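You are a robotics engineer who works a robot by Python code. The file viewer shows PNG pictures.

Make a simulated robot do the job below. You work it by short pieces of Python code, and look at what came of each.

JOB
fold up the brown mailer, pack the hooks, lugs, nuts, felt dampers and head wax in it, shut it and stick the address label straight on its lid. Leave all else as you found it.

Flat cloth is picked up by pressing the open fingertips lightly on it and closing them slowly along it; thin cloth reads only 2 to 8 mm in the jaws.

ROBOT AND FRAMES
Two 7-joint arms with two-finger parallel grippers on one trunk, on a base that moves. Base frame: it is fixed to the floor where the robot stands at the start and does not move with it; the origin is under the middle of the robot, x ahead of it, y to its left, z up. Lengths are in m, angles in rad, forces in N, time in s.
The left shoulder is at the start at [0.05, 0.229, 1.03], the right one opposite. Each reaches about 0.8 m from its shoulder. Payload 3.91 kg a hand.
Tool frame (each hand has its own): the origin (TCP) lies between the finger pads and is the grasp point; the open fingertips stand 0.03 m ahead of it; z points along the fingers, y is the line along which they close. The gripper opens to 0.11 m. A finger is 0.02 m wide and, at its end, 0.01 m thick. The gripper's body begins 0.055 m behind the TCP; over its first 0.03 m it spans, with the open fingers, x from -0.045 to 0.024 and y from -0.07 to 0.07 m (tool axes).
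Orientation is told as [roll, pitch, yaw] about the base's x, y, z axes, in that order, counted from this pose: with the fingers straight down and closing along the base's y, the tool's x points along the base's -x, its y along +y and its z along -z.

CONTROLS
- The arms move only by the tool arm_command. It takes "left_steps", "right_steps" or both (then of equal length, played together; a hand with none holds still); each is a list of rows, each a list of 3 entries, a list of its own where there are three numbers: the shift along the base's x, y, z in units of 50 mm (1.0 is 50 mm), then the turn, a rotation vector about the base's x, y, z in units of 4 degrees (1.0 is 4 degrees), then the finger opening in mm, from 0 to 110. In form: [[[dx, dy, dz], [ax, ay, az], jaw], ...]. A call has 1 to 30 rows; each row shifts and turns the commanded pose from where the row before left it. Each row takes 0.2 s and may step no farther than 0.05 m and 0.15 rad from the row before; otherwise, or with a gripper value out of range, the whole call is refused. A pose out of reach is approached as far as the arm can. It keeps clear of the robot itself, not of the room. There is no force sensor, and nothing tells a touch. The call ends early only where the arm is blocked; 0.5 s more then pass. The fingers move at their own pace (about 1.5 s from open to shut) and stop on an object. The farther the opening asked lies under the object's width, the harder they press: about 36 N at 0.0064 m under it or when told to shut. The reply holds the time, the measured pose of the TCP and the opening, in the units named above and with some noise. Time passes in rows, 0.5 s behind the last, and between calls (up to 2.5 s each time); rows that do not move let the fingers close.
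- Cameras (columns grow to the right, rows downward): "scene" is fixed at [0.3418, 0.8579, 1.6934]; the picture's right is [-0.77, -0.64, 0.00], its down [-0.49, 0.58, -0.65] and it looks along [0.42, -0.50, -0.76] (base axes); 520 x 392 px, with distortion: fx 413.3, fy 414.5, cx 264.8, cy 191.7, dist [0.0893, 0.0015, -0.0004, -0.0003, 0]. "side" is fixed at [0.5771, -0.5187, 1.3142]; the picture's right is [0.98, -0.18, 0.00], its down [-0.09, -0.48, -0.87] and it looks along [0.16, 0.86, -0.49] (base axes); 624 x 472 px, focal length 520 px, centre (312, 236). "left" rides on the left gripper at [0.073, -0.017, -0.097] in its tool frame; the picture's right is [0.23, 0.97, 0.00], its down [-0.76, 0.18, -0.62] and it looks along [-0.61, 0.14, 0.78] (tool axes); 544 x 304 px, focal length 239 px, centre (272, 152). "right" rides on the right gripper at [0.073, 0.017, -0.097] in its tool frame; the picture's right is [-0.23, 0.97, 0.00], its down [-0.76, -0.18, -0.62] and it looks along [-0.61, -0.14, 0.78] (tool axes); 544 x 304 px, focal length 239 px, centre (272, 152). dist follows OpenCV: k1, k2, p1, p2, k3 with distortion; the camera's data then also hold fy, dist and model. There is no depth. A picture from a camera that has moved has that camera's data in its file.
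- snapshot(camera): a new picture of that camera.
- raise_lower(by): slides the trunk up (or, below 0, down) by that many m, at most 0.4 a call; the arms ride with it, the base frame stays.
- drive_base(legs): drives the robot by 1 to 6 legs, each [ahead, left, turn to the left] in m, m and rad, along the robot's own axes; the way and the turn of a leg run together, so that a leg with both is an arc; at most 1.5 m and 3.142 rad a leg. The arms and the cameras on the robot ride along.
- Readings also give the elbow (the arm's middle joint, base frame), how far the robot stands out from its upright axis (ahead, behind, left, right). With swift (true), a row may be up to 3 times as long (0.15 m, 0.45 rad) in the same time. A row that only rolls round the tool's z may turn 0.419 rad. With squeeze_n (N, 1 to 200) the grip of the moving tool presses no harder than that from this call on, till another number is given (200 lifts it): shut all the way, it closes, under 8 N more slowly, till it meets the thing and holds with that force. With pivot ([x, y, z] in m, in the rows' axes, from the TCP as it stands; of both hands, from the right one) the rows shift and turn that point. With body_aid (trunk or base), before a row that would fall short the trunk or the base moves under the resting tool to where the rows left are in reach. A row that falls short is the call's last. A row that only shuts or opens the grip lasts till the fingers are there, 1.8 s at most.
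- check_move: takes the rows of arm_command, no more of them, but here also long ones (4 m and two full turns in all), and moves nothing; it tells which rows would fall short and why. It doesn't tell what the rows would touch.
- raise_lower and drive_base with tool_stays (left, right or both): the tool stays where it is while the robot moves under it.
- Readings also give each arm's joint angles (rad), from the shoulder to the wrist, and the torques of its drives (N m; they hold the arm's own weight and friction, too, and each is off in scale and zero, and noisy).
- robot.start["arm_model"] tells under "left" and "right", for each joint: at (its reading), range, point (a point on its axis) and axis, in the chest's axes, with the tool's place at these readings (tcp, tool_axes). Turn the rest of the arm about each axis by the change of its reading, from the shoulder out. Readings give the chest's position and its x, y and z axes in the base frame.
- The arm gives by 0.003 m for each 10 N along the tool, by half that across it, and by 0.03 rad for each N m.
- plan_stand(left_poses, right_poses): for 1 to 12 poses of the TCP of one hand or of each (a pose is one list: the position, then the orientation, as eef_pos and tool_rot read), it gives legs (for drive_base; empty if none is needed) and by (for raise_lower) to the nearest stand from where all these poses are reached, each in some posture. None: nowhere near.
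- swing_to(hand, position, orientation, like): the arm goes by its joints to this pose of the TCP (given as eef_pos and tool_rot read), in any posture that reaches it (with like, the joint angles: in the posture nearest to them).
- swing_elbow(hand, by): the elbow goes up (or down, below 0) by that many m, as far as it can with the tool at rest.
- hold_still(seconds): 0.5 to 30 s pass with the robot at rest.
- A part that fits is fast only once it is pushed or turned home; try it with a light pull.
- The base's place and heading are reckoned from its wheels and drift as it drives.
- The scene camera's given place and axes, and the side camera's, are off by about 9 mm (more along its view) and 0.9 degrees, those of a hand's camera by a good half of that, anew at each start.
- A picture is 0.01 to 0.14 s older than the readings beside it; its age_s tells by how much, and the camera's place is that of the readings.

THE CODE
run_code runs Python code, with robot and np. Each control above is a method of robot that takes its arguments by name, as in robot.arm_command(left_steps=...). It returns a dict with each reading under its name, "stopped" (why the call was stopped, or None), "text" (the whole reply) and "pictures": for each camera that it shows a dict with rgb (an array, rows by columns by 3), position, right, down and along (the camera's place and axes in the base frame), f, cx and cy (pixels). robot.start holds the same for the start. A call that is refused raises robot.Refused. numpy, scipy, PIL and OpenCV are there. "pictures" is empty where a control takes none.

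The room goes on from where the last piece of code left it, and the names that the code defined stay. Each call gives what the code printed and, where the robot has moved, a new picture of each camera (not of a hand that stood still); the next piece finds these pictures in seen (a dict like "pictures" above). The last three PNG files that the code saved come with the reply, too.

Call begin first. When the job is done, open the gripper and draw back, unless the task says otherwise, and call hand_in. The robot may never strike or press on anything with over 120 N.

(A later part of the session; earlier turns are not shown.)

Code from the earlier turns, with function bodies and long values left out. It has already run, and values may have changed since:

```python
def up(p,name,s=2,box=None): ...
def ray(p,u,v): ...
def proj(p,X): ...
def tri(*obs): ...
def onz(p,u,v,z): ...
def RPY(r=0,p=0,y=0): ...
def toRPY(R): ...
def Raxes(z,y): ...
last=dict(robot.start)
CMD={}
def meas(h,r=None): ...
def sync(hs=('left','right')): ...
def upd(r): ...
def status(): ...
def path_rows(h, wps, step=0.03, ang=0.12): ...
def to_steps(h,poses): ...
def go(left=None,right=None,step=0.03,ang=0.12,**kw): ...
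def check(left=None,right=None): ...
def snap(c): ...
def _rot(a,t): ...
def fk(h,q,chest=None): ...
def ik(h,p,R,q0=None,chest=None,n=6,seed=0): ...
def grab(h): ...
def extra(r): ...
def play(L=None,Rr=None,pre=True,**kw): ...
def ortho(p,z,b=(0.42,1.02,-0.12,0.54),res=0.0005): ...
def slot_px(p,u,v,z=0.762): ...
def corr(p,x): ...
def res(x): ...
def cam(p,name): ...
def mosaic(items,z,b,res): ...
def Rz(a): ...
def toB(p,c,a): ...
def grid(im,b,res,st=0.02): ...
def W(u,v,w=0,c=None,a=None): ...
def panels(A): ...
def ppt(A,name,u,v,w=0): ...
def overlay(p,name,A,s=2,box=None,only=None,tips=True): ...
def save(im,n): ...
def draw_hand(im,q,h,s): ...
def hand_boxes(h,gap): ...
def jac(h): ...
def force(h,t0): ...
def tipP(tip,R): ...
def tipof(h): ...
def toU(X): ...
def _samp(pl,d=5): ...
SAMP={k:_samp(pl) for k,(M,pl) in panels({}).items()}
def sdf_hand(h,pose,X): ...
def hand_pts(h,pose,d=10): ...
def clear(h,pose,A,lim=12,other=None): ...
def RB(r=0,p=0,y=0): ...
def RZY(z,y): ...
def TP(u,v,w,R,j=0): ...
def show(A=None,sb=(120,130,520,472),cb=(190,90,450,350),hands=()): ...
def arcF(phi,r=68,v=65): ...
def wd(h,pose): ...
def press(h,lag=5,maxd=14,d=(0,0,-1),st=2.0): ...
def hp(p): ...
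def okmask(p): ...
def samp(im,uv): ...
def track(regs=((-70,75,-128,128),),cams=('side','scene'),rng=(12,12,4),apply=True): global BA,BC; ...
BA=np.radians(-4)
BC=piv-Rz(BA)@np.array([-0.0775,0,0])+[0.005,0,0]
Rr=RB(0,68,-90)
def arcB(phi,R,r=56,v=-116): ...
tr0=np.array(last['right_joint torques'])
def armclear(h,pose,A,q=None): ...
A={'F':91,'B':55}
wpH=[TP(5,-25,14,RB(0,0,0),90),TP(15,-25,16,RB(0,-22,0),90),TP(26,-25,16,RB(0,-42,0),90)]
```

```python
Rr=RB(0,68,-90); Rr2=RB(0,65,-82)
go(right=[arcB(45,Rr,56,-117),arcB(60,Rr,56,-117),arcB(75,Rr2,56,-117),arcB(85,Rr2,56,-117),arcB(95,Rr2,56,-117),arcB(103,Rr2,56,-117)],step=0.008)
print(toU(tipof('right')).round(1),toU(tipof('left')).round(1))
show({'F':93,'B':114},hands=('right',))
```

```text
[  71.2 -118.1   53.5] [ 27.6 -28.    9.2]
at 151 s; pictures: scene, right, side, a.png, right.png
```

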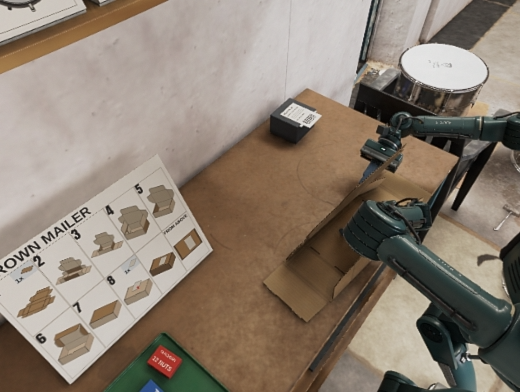

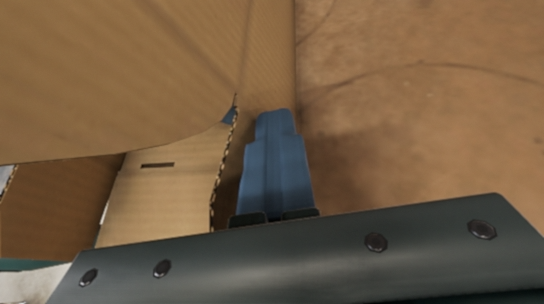

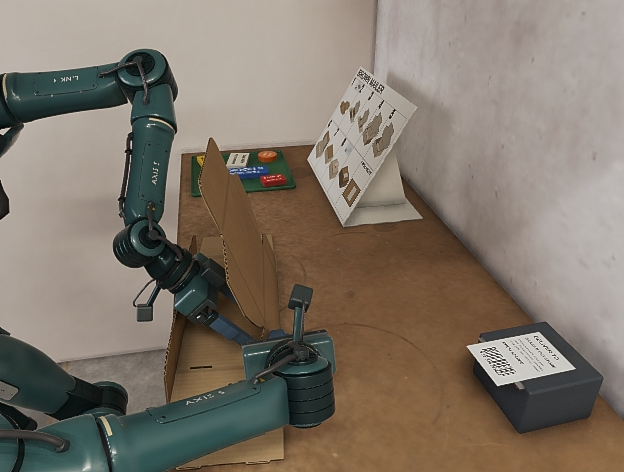

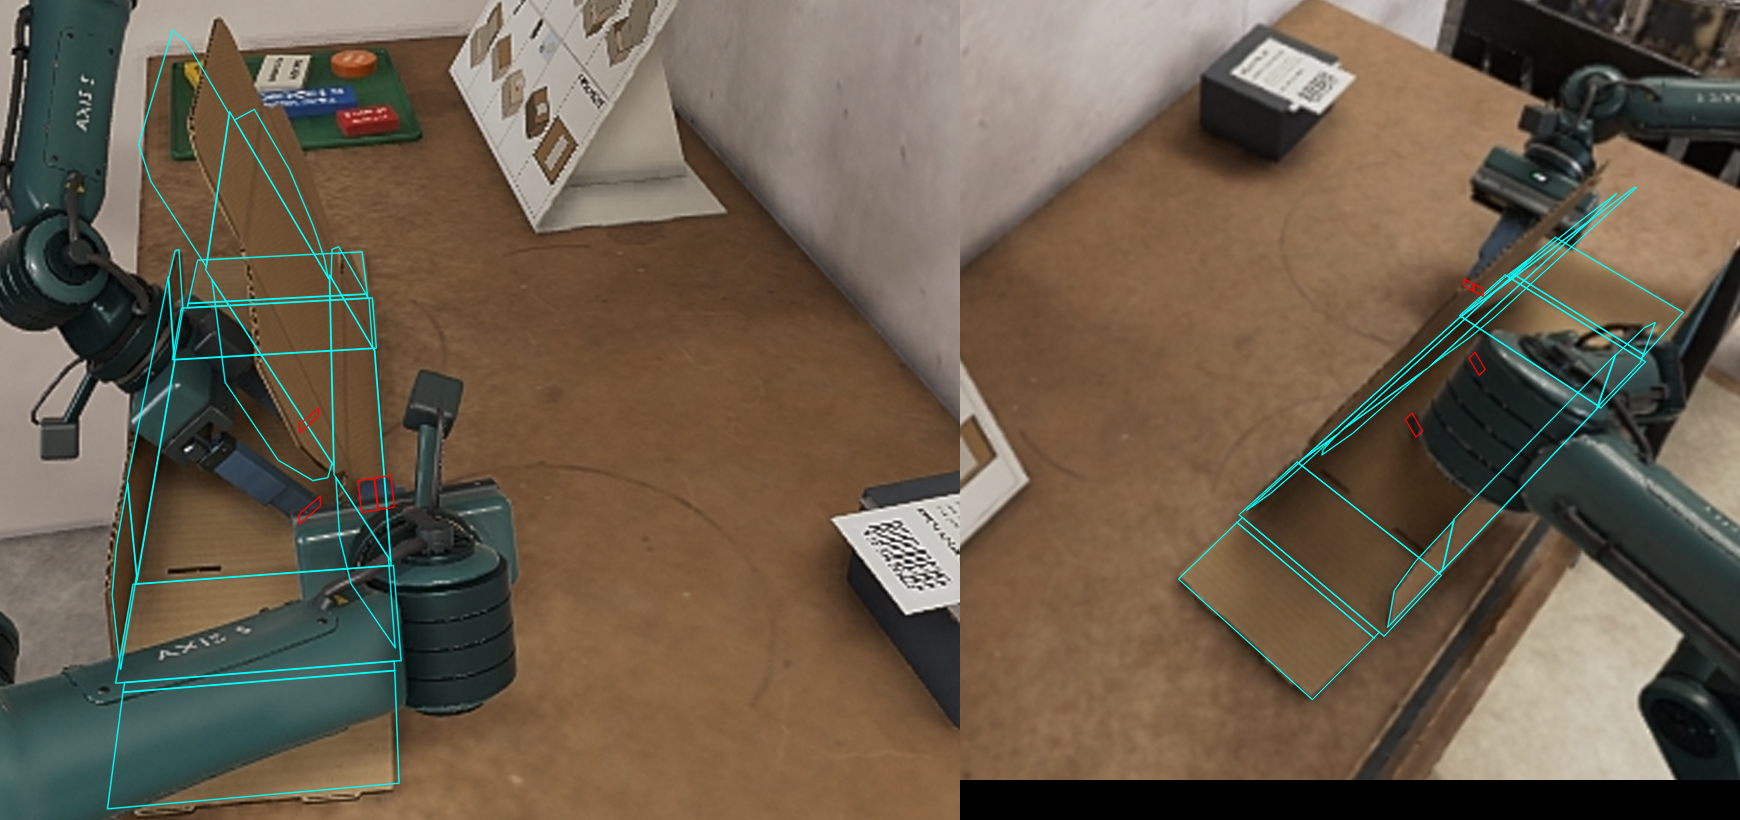

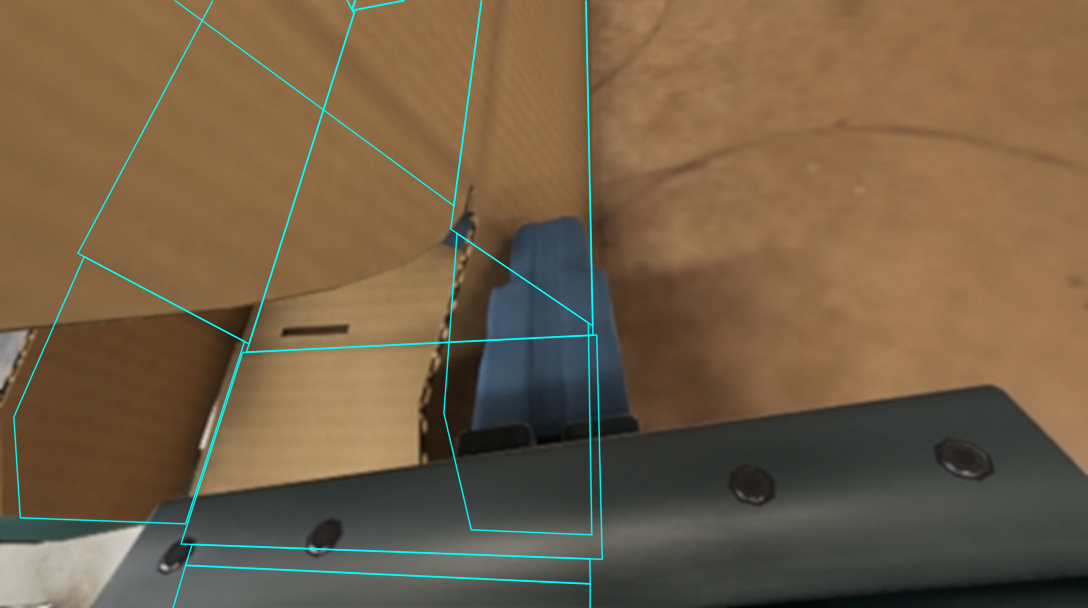

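```python
go(right=[arcB(85,Rr2,56,-117),arcB(65,Rr2,56,-117),arcB(54,Rr2,57,-117)],step=0.012)
Rr2=RB(0,62,-80)
for phi in (56,80,100,120): print(phi,clear('right',arcB(phi,Rr2,57,-106),{'F':93,'B':max(68,phi+9)},other=CMD['left']))
go(right=[arcB(55,Rr2,57,-107)],step=0.008)
go(right=[arcB(p_,Rr2,57,-107) for p_ in (65,75,85,95,105,113,120)],step=0.008)
print(toU(tipof('right')).round(1),toU(tipof('left')).round(1))
show({'F':93,'B':127},hands=('right',))
```

```text
56 ['B:f- -1', 'lid:f- 10', 'BR:F- -5', 'WR:cam -11']
80 ['B:f- -1', 'lid:f- 8', 'BR:F- -1', 'WR:F- 4']
100 ['B:f- -1', 'lid:f- 8', 'BR:f- 0', 'WR:F- 7']
120 ['B:f- -0', 'lid:f- 11', 'BR:f- 0']
NOTE ['stopped in row 12 (left hand): the arm was blocked; the commanded pose is now the measured one']
left pos [0.5734 0.1581 0.7921] rpy [ -1.  -43.   -3.4] gap 0.0894 err mm [-2.4 -2.7 10.6] q [ 1.73 -0.01 -2.2   1.79  0.77 -1.16  2.12] elb [0.4656, 0.4069, 1.1121]
right pos [0.6183 0.0466 0.8287] rpy [  2.6  62.6 -83.3] gap 0.0003 err mm [ 4.5 -3.9  3.1] q [ 1.06  0.81 -1.27  1.32 -0.77  1.13 -1.55] elb [0.3593, -0.2412, 0.9711]
t 156.8 base [0.1073, 0.1981, 0.006] chest [0.1076, 0.1986, 1.0751]
Traceback (most recent call last):
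  File "code39", line 6, in <module>
    go(right=[arcB(p_,Rr2,57,-107) for p_ in (65,75,85,95,105,113,120)],step=0.008)
    ~~^^^^^^^^^^^^^^^^^^^^^^^^^^^^^^^^^^^^^^^^^^^^^^^^^^^^^^^^^^^^^^^^^^^^^^^^^^^^^
  File "code3", line 58, in go
    return play(path_rows('left',f(left),step,ang) if left else None,path_rows('right',f(right),step,ang) if right else None,**kw)
  File "code12", line 22, in play
    status(); sync(list(seq)); raise RuntimeError('STOPPED %s %s'%(r['stopped'],bad))
                               ^^^^^^^^^^^^^^^^^^^^^^^^^^^^^^^^^^^^^^^^^^^^^^^^^^^^^^
RuntimeError: STOPPED stopped in row 12 (left hand): the arm was blocked; the commanded pose is now the measured one []
at 157 s; pictures: scene, right, side
```

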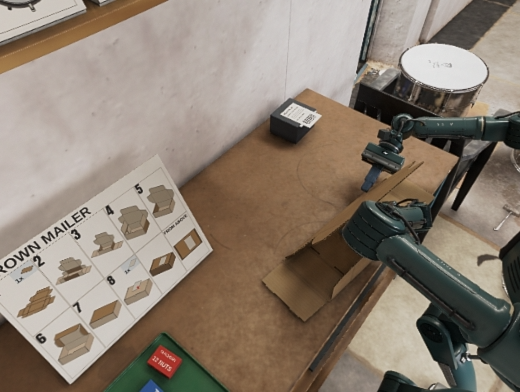

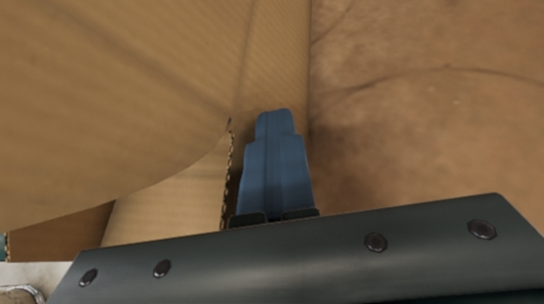

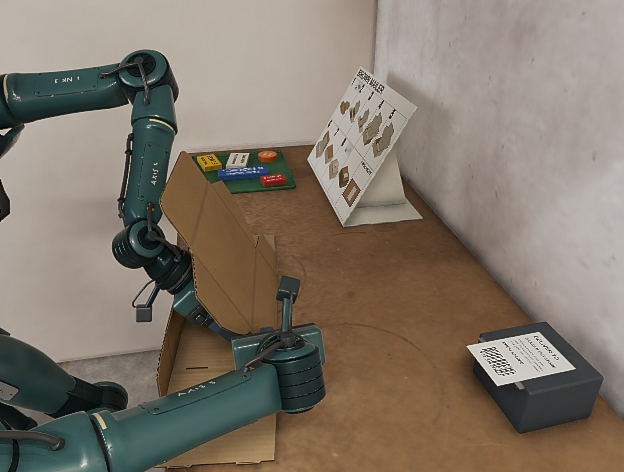

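```python
sync(['left']); print(last['left_joint torques'],last['right_joint torques'])
r=upd(robot.hold_still(seconds=0.5)); status(); print(last['left_joint torques'])
track(((-70,75,-290,290),),rng=(12,12,4))
print(toU(tipof('right')).round(1),toU(tipof('left')).round(1))
show({'F':93,'B':121},hands=('right',))
```

```text
[12.22, 0.97, 3.35, -1.32, -0.19, -0.05, 0.01] [9.88, 1.92, 5.15, 2.01, 0.45, 0.61, -0.1]
left pos [0.5733 0.158  0.7921] rpy [ -1.  -42.9  -3.4] gap 0.0894 err mm [-0.1 -0.1  0. ] q [ 1.73 -0.01 -2.2   1.79  0.77 -1.16  2.12] elb [0.4667, 0.4071, 1.1145]
right pos [0.6182 0.0467 0.8286] rpy [  2.5  62.6 -83.2] gap 0.0003 err mm [-0.1  0.1 -0.1] q [ 1.06  0.81 -1.27  1.31 -0.77  1.13 -1.55] elb [0.3593, -0.2412, 0.9711]
t 157.3 base [0.1074, 0.1981, 0.006] chest [0.1079, 0.1986, 1.0756]
[12.26, 1.28, 3.88, -0.61, -0.38, -0.03, 0.07]
track shift [-3.99  0.11 -2.24] score 0.60
BC [0.5658 0.1876 0.7622] BA -6.72
[  63.6 -107.6   52.6] [ 31.4 -27.8   7.9]
at 157 s; pictures: scene, side, a.png, right.png
```

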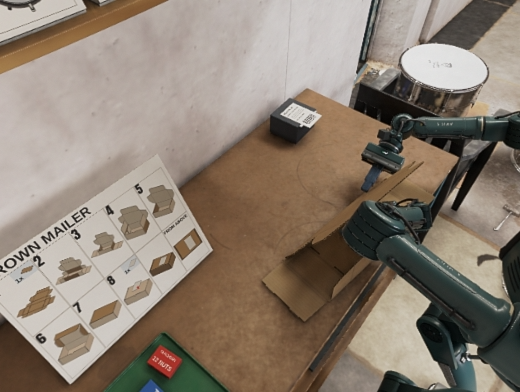

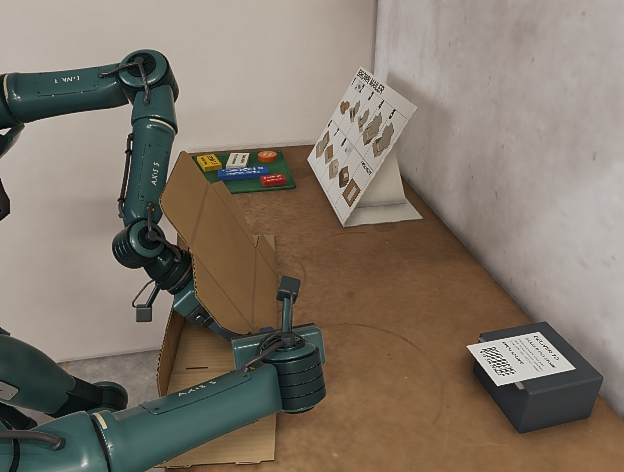

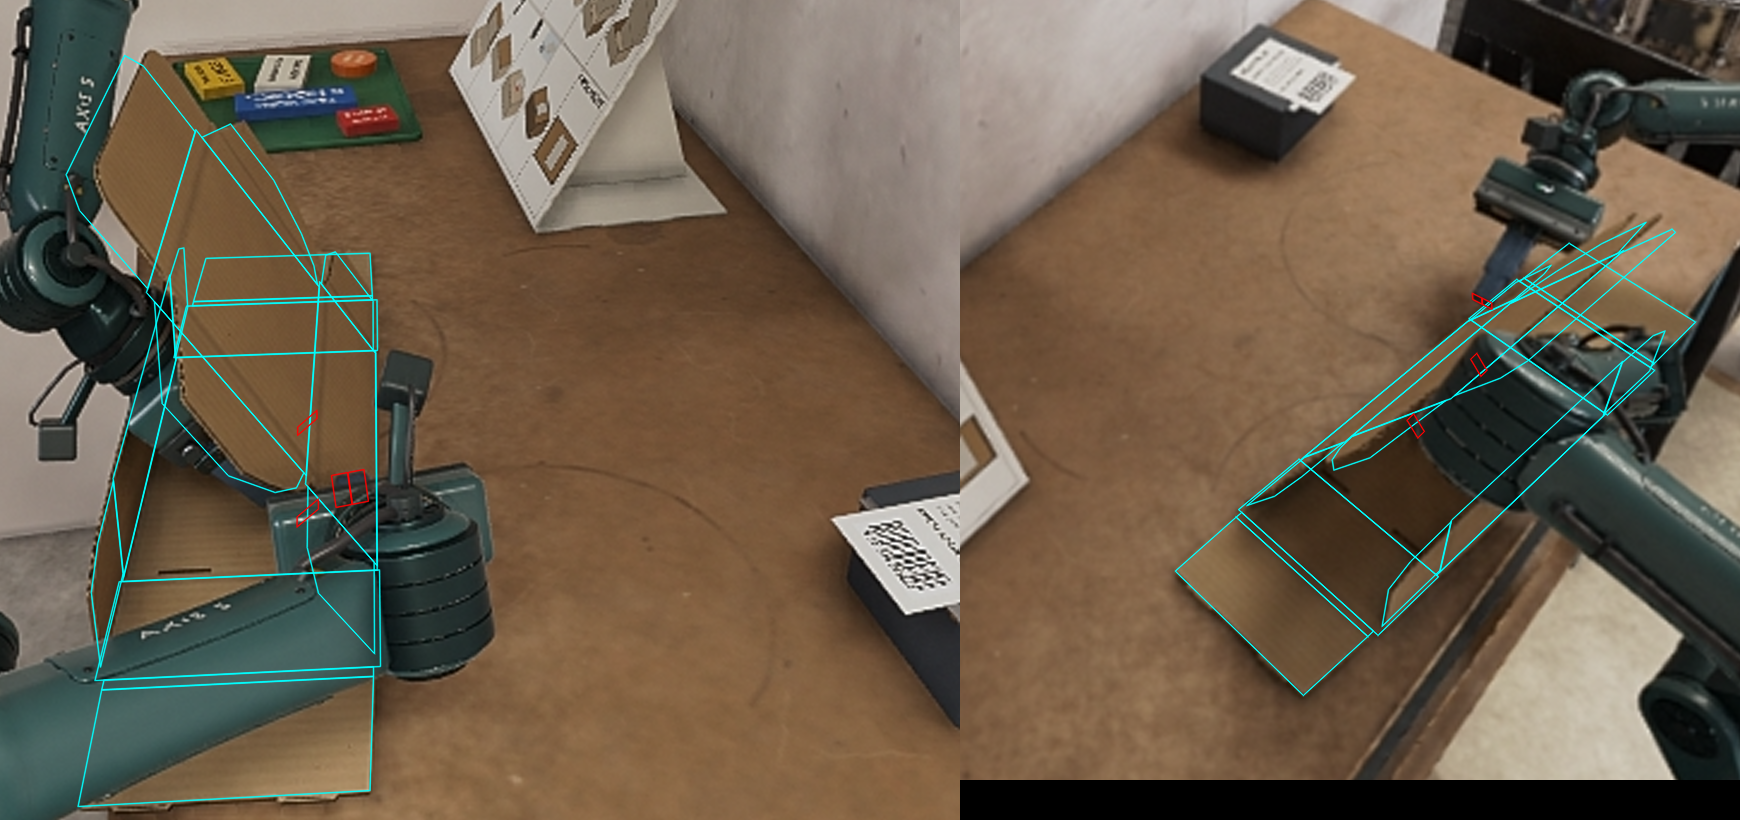

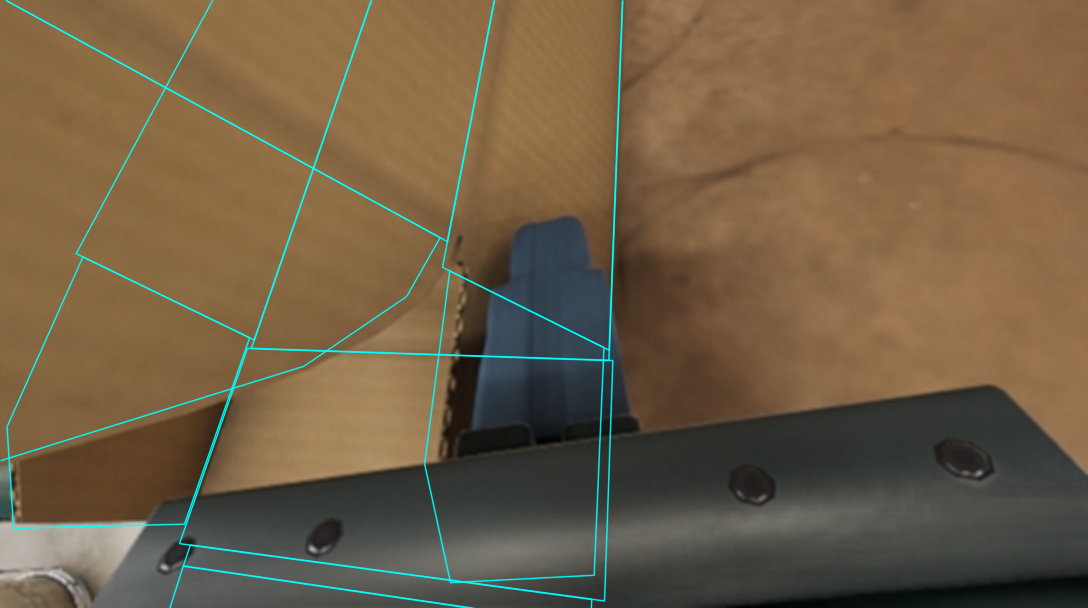

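```python
go(left=(CMD['left'][0]+[0.002,0,-.0065],))
Rr2=RB(0,62,-80)
go(right=[arcB(p_,Rr2,54,-107) for p_ in (110,116,122)],step=0.006)
track(((-70,75,-290,290),),rng=(6,6,2))
t=toU(tipof('right')); print(t.round(1),np.degrees(np.arctan2(t[2],t[0]-78.5)),toU(tipof('left')).round(1))
p=snap('right'); a=overlay(p,'right',{'B':129},2,only=['B','BR','lid'],tips=False); b=overlay(snap('side'),'side',{'B':129,'F':93},2,(120,130,400,434))
save(np.hstack([a,b]),'a.png')
```

```text
track shift [-1.4   0.44 -0.49] score 0.59
BC [0.5644 0.188  0.7622] BA -7.21
[  55.5 -108.1   46. ] 116.51877703520971 [ 31.5 -27.4   7.7]
at 159 s; pictures: scene, right, side, a.png
```

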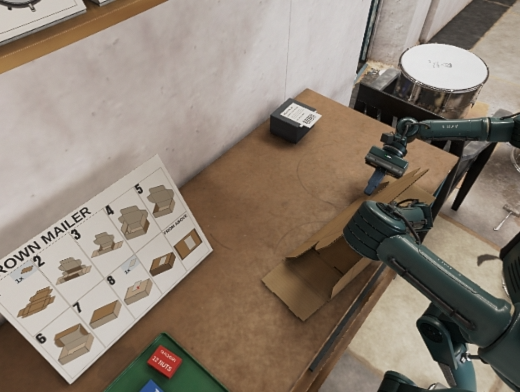

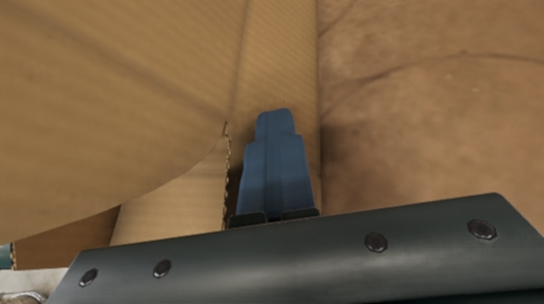

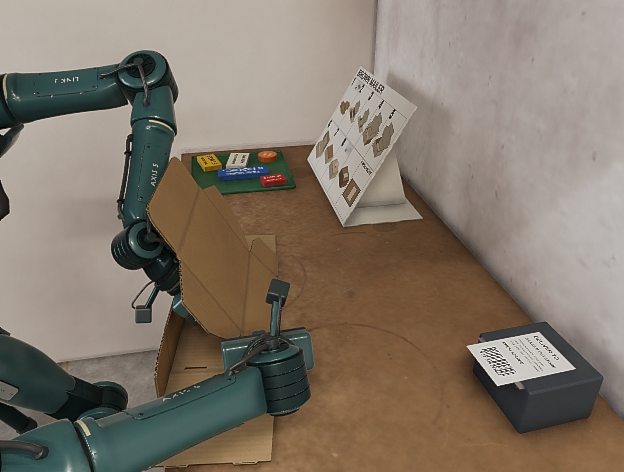

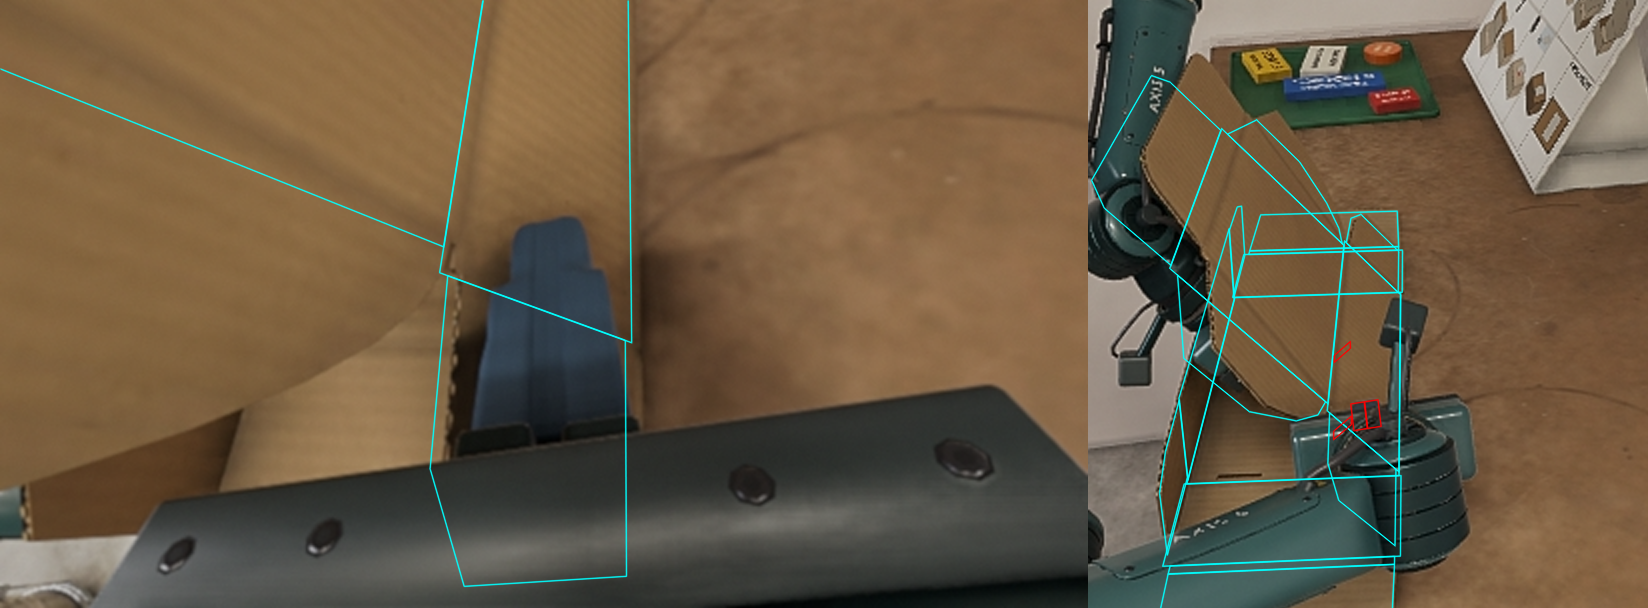

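```python
go(right=[arcB(124,Rr2,53,-107)],step=0.006)
robot.hold_still(seconds=1.5)
Rr2=RB(0,62,-80)
go(right=[arcB(p_,Rr2,55,-110) for p_ in (110,95,80,65)]+[TP(125,-135,55,Rr2)],step=0.01)
robot.hold_still(seconds=3)
track(((-70,75,-290,290),),rng=(6,6,2))
show({'F':93,'B':87},hands=('right',))
```

```text
track shift [-0.64  0.01 -0.46] score 0.59
BC [0.5637 0.188  0.7622] BA -7.67
at 167 s; pictures: scene, right, side, a.png, right.png
```

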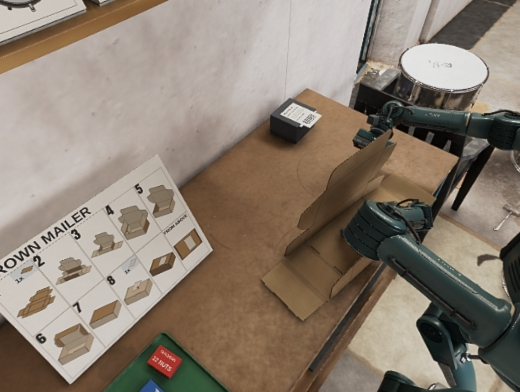

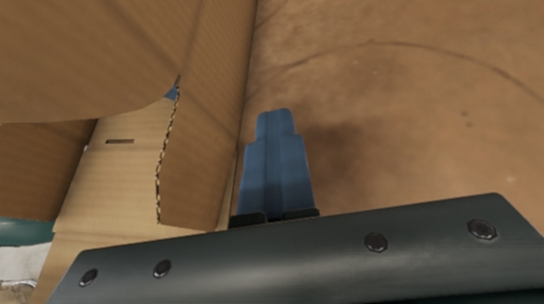

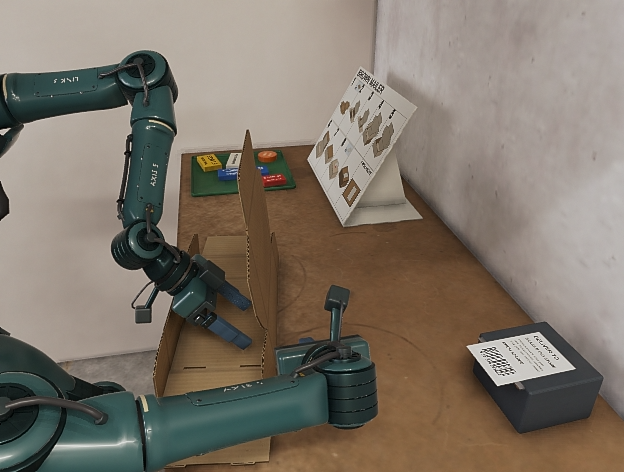

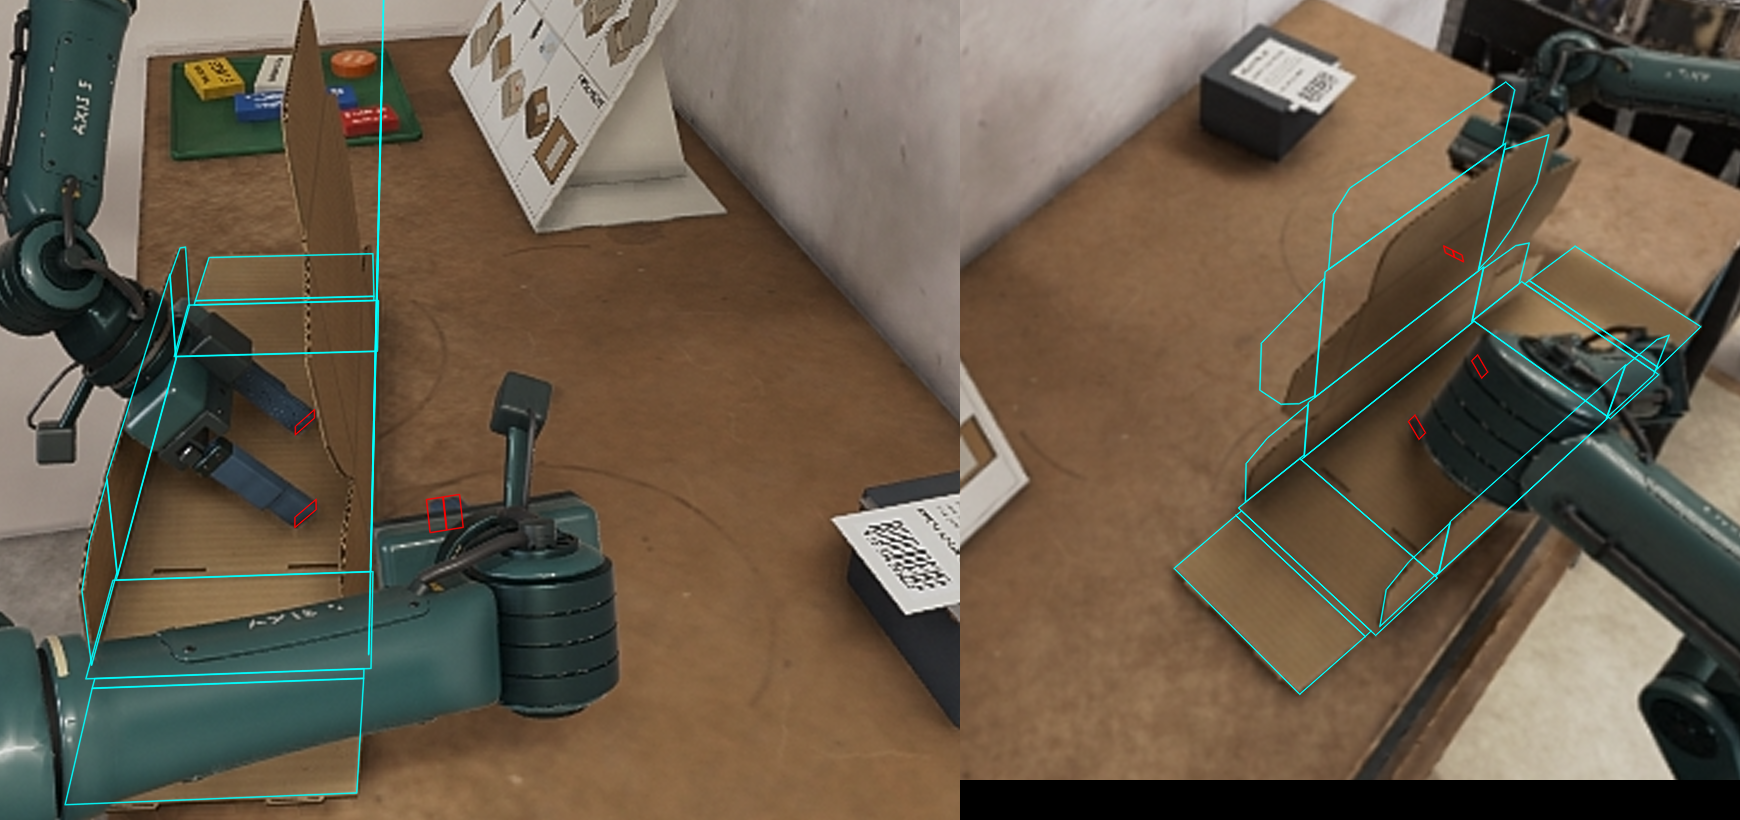

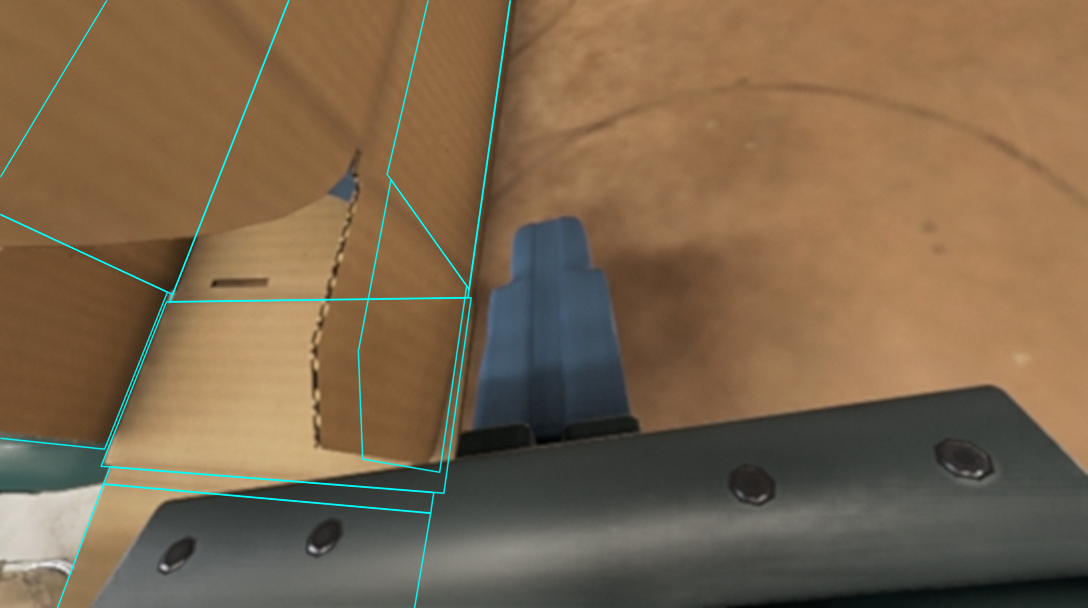

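```python
def AB(th): return {'F':93,'B':th,'lid':-0.58*(97-th),'BR':3}
Rq=RB(0,-62,35)
def lidpush(th,off=4,v=-80):
    A=AB(th); x=ppt(A,'lid',262,v,off); return TP(*x,Rq)
pre=[TP(125,-215,70,Rr2),TP(110,-270,170,RB(0,30,-50)),TP(20,-260,200,RB(0,-30,10)),TP(10,-130,190,Rq),lidpush(97,20)]
for po in path_rows('right',pre)[::2]:
    c=clear('right',po,AB(97),other=CMD['left'])
    if c: print(toU(po[0]).round(),c)
for th in (97,85,70,55): print(th,wd('right',lidpush(th)),clear('right',lidpush(th),AB(th),other=CMD['left']))
go(right=pre,step=0.03)
go(right=[lidpush(th) for th in (97,90,83,76,70,64)],step=0.015)
robot.hold_still(seconds=6)
a=overlay(snap('side'),'side',AB(64),2.4,(120,100,480,472))
go(right=[lidpush(th) for th in (76,90,100)]+[lidpush(100,15)],step=0.015)
robot.hold_still(seconds=4)
b=overlay(snap('side'),'side',{'F':93,'B':90},2.4,(120,100,480,472))
save(np.hstack([a,b]),'a.png'); status()
```

```text
[ 15. -95. 194.] ['lid:f- 10']
97 0.279 ['lid:f- -2']
85 0.328 ['lid:f- -1']
70 0.389 ['lid:f- -0']
55 0.442 ['lid:f- -2']
left pos [0.5726 0.1573 0.7902] rpy [ -0.2 -43.3  -3.8] gap 0.0894 err mm [-2.8 -0.8  4.6] q [ 1.74 -0.02 -2.2   1.79  0.78 -1.18  2.11] elb [0.4622, 0.4087, 1.1095]
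right pos [0.5576 0.0935 0.9527] rpy [  0.2 -62.3  27. ] gap 0.0003 err mm [-0.5  0.8 -0.6] q [ 1.38  0.99 -1.5   2.41 -2.69  1.04 -1.91] elb [0.3412, -0.2761, 1.0356]
t 185.5 base [0.1073, 0.1981, 0.006] chest [0.1069, 0.1994, 1.0706]
at 190 s; pictures: scene, right, side, a.png
```

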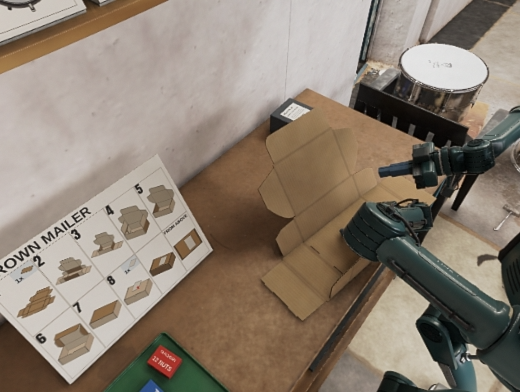

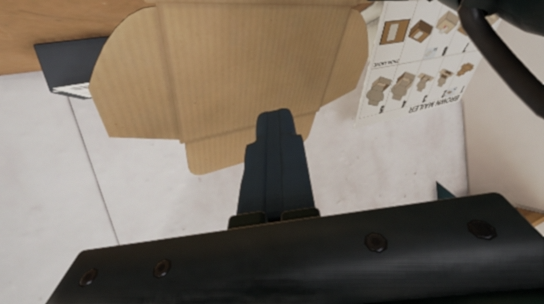

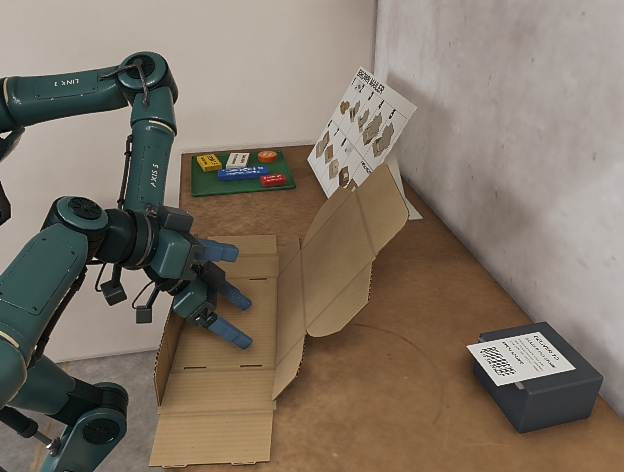

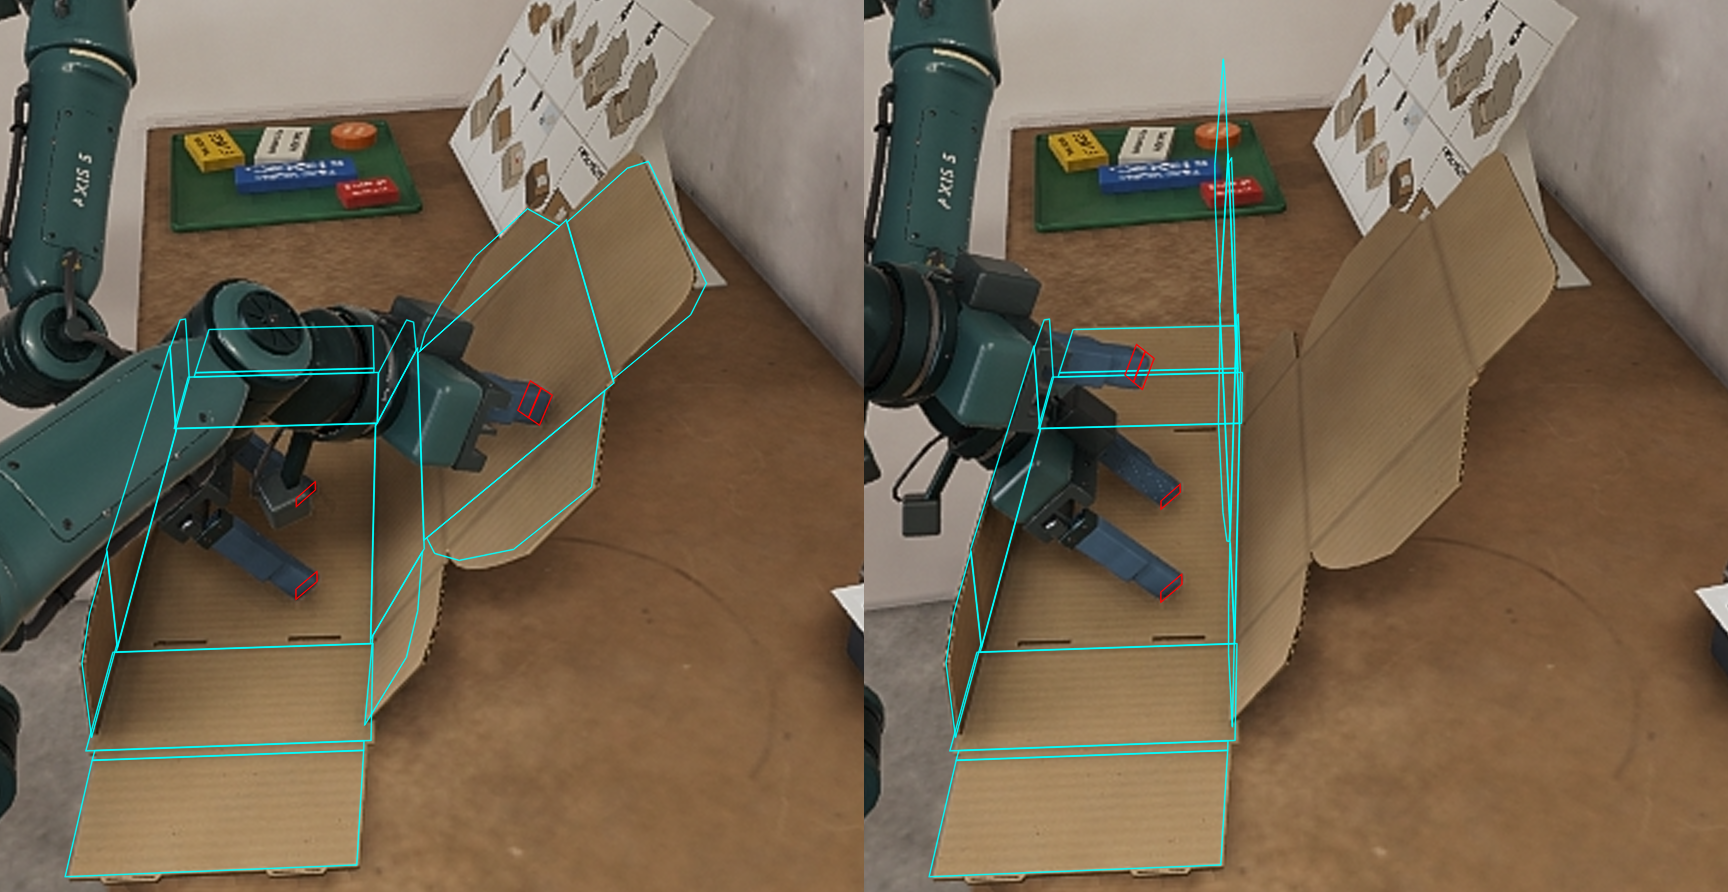

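```python
A={'F':93,'B':53,'BR':3}
Rr=RB(0,68,-90); Rr2=RB(0,62,-80)
pre=[TP(20,-260,200,RB(0,-30,10)),TP(110,-270,170,RB(0,30,-50)),TP(130,-230,40,Rr),TP(130,-215,28,Rr),arcB(28,Rr,56,-120)]
for po in path_rows('right',pre):
    c=clear('right',po,A,other=CMD['left'])
    if c: print(toU(po[0]).round(),c)
go(right=pre[:4],step=0.035); go(right=pre[4:],step=0.015)
go(right=[arcB(45,Rr,56,-118),arcB(60,Rr,56,-117),arcB(72,Rr,56,-115),arcB(83,Rr,56,-115)],step=0.008)
t=toU(tipof('right')); print(t.round(1),np.degrees(np.arctan2(t[2],t[0]-78.5)))
a=overlay(snap('side'),'side',{'F':93,'B':92},2.4,(120,100,480,472))
go(right=[arcB(p_,Rr,56,-117) for p_ in (70,55,42,32)],step=0.008)
robot.hold_still(seconds=2)
b=overlay(snap('side'),'side',{'F':93,'B':70},2.4,(120,100,480,472))
save(np.hstack([a,b]),'a.png'); status()
```

```text
[ 129. -195.   38.] ['BR:F- 3']
[ 128. -172.   38.] ['BR:F- -1']
[ 128. -148.   38.] ['B:f- 9', 'BR:F- -4']
[  85.1 -114.3   53.6] 82.9321857557047
left pos [0.5735 0.1584 0.7919] rpy [ -0.2 -43.2  -3.7] gap 0.0894 err mm [-1.9  0.3  6.3] q [ 1.74 -0.02 -2.19  1.79  0.78 -1.17  2.1 ] elb [0.4655, 0.4063, 1.1083]
right pos [0.6677 0.0297 0.8022] rpy [ -0.1  67.7 -97.4] gap 0.0003 err mm [-1.6  2.  -0.9] q [ 1.02  0.75 -1.25  1.12 -0.65  1.04 -1.62] elb [0.368, -0.2273, 0.9489]
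t 201.5 base [0.1073, 0.1981, 0.006] chest [0.107, 0.1997, 1.0686]
at 204 s; pictures: scene, right, side, a.png
```

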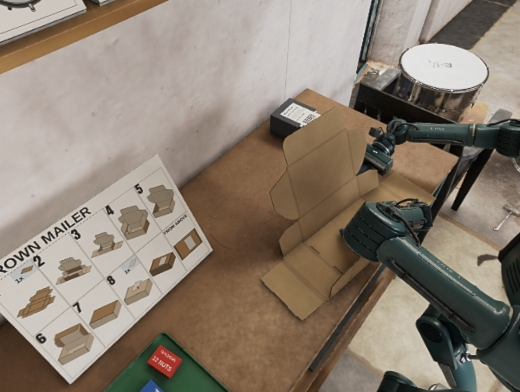

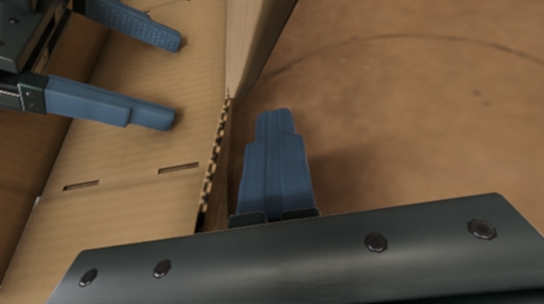

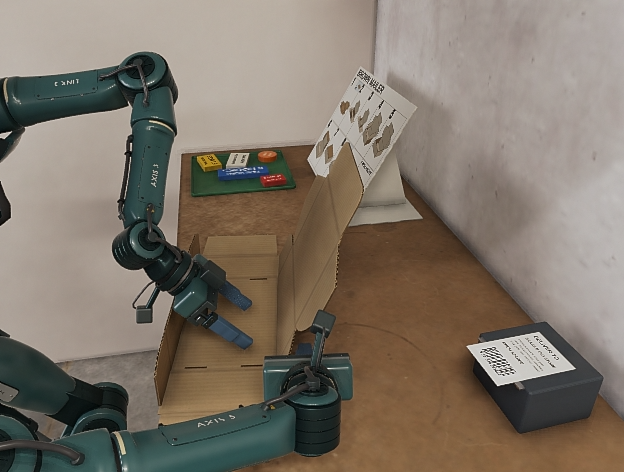

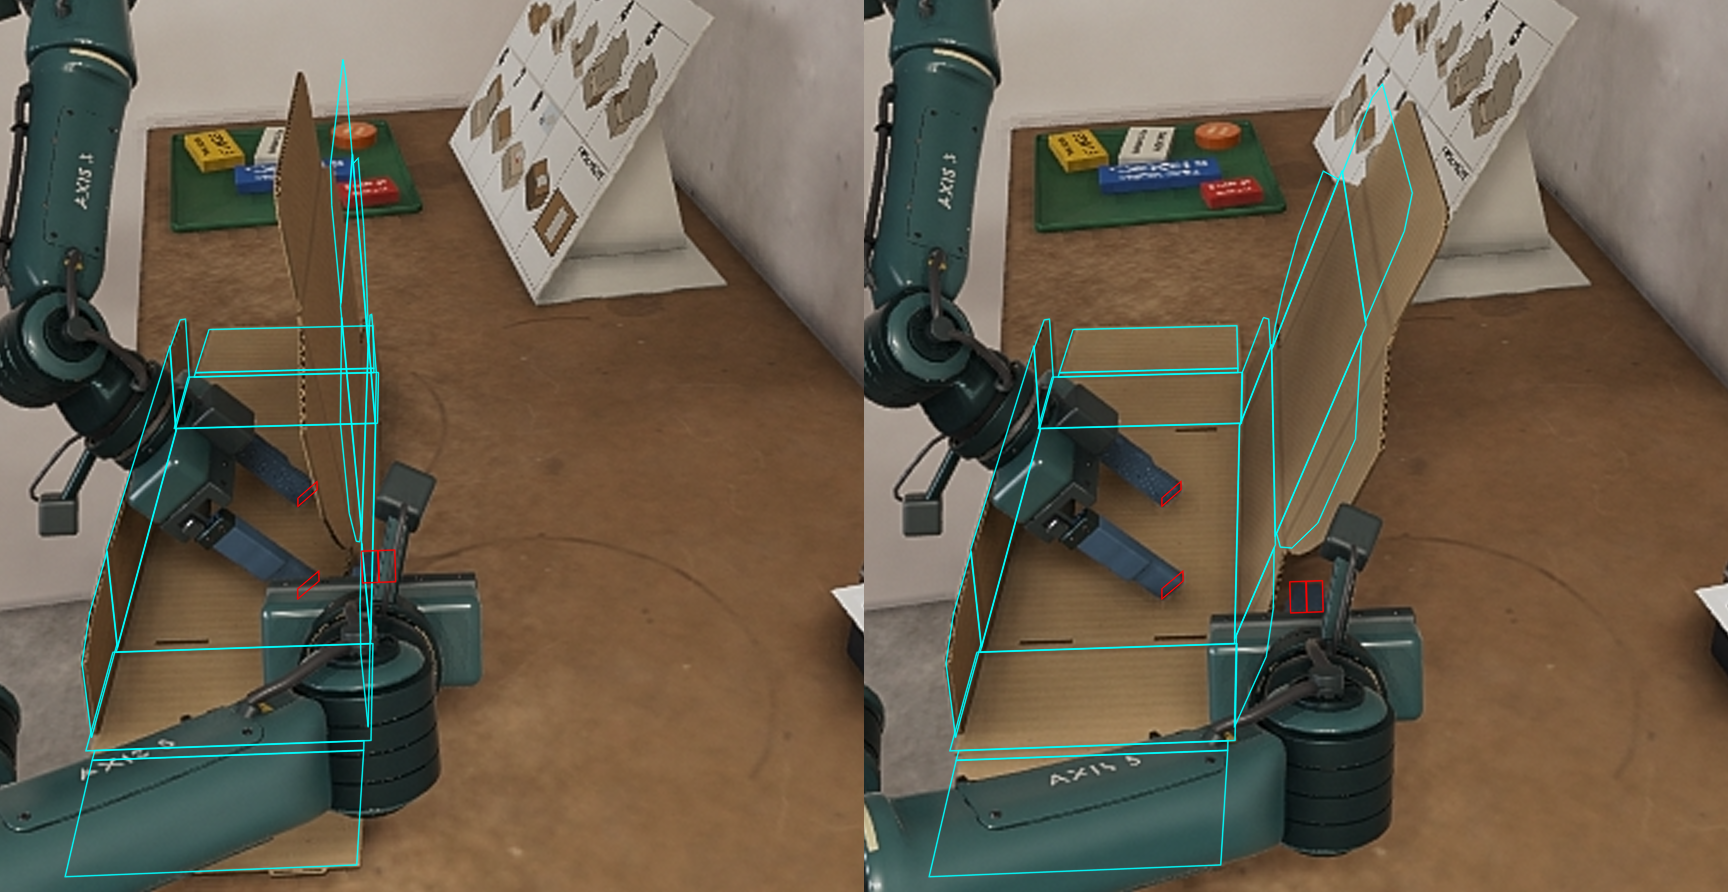

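```python
Rr2=RB(0,62,-80)
go(right=[arcB(48,Rr,56,-117),arcB(60,Rr,56,-112),arcB(75,Rr2,56,-108),arcB(90,Rr2,56,-107),arcB(100,Rr2,55,-107),arcB(108,Rr2,55,-107)],step=0.008)
t=toU(tipof('right')); print(t.round(1),np.degrees(np.arctan2(t[2],t[0]-78.5)))
a=overlay(snap('side'),'side',{'F':93,'B':118},2.4,(120,100,480,472))
go(right=[arcB(p_,Rr2,56,-112) for p_ in (95,80,65,55)],step=0.008)
robot.hold_still(seconds=2)
track(((-70,75,-290,290),),rng=(6,6,2))
b=overlay(snap('side'),'side',{'F':93,'B':86},2.4,(120,100,480,472))
save(np.hstack([a,b]),'a.png')
```

```text
[  61.1 -106.3   49.7] 109.2732900652424
track shift [ 0.84  0.74 -0.83] score 0.78
BC [0.5646 0.1887 0.7622] BA -8.50
at 210 s; pictures: scene, right, side, a.png
```

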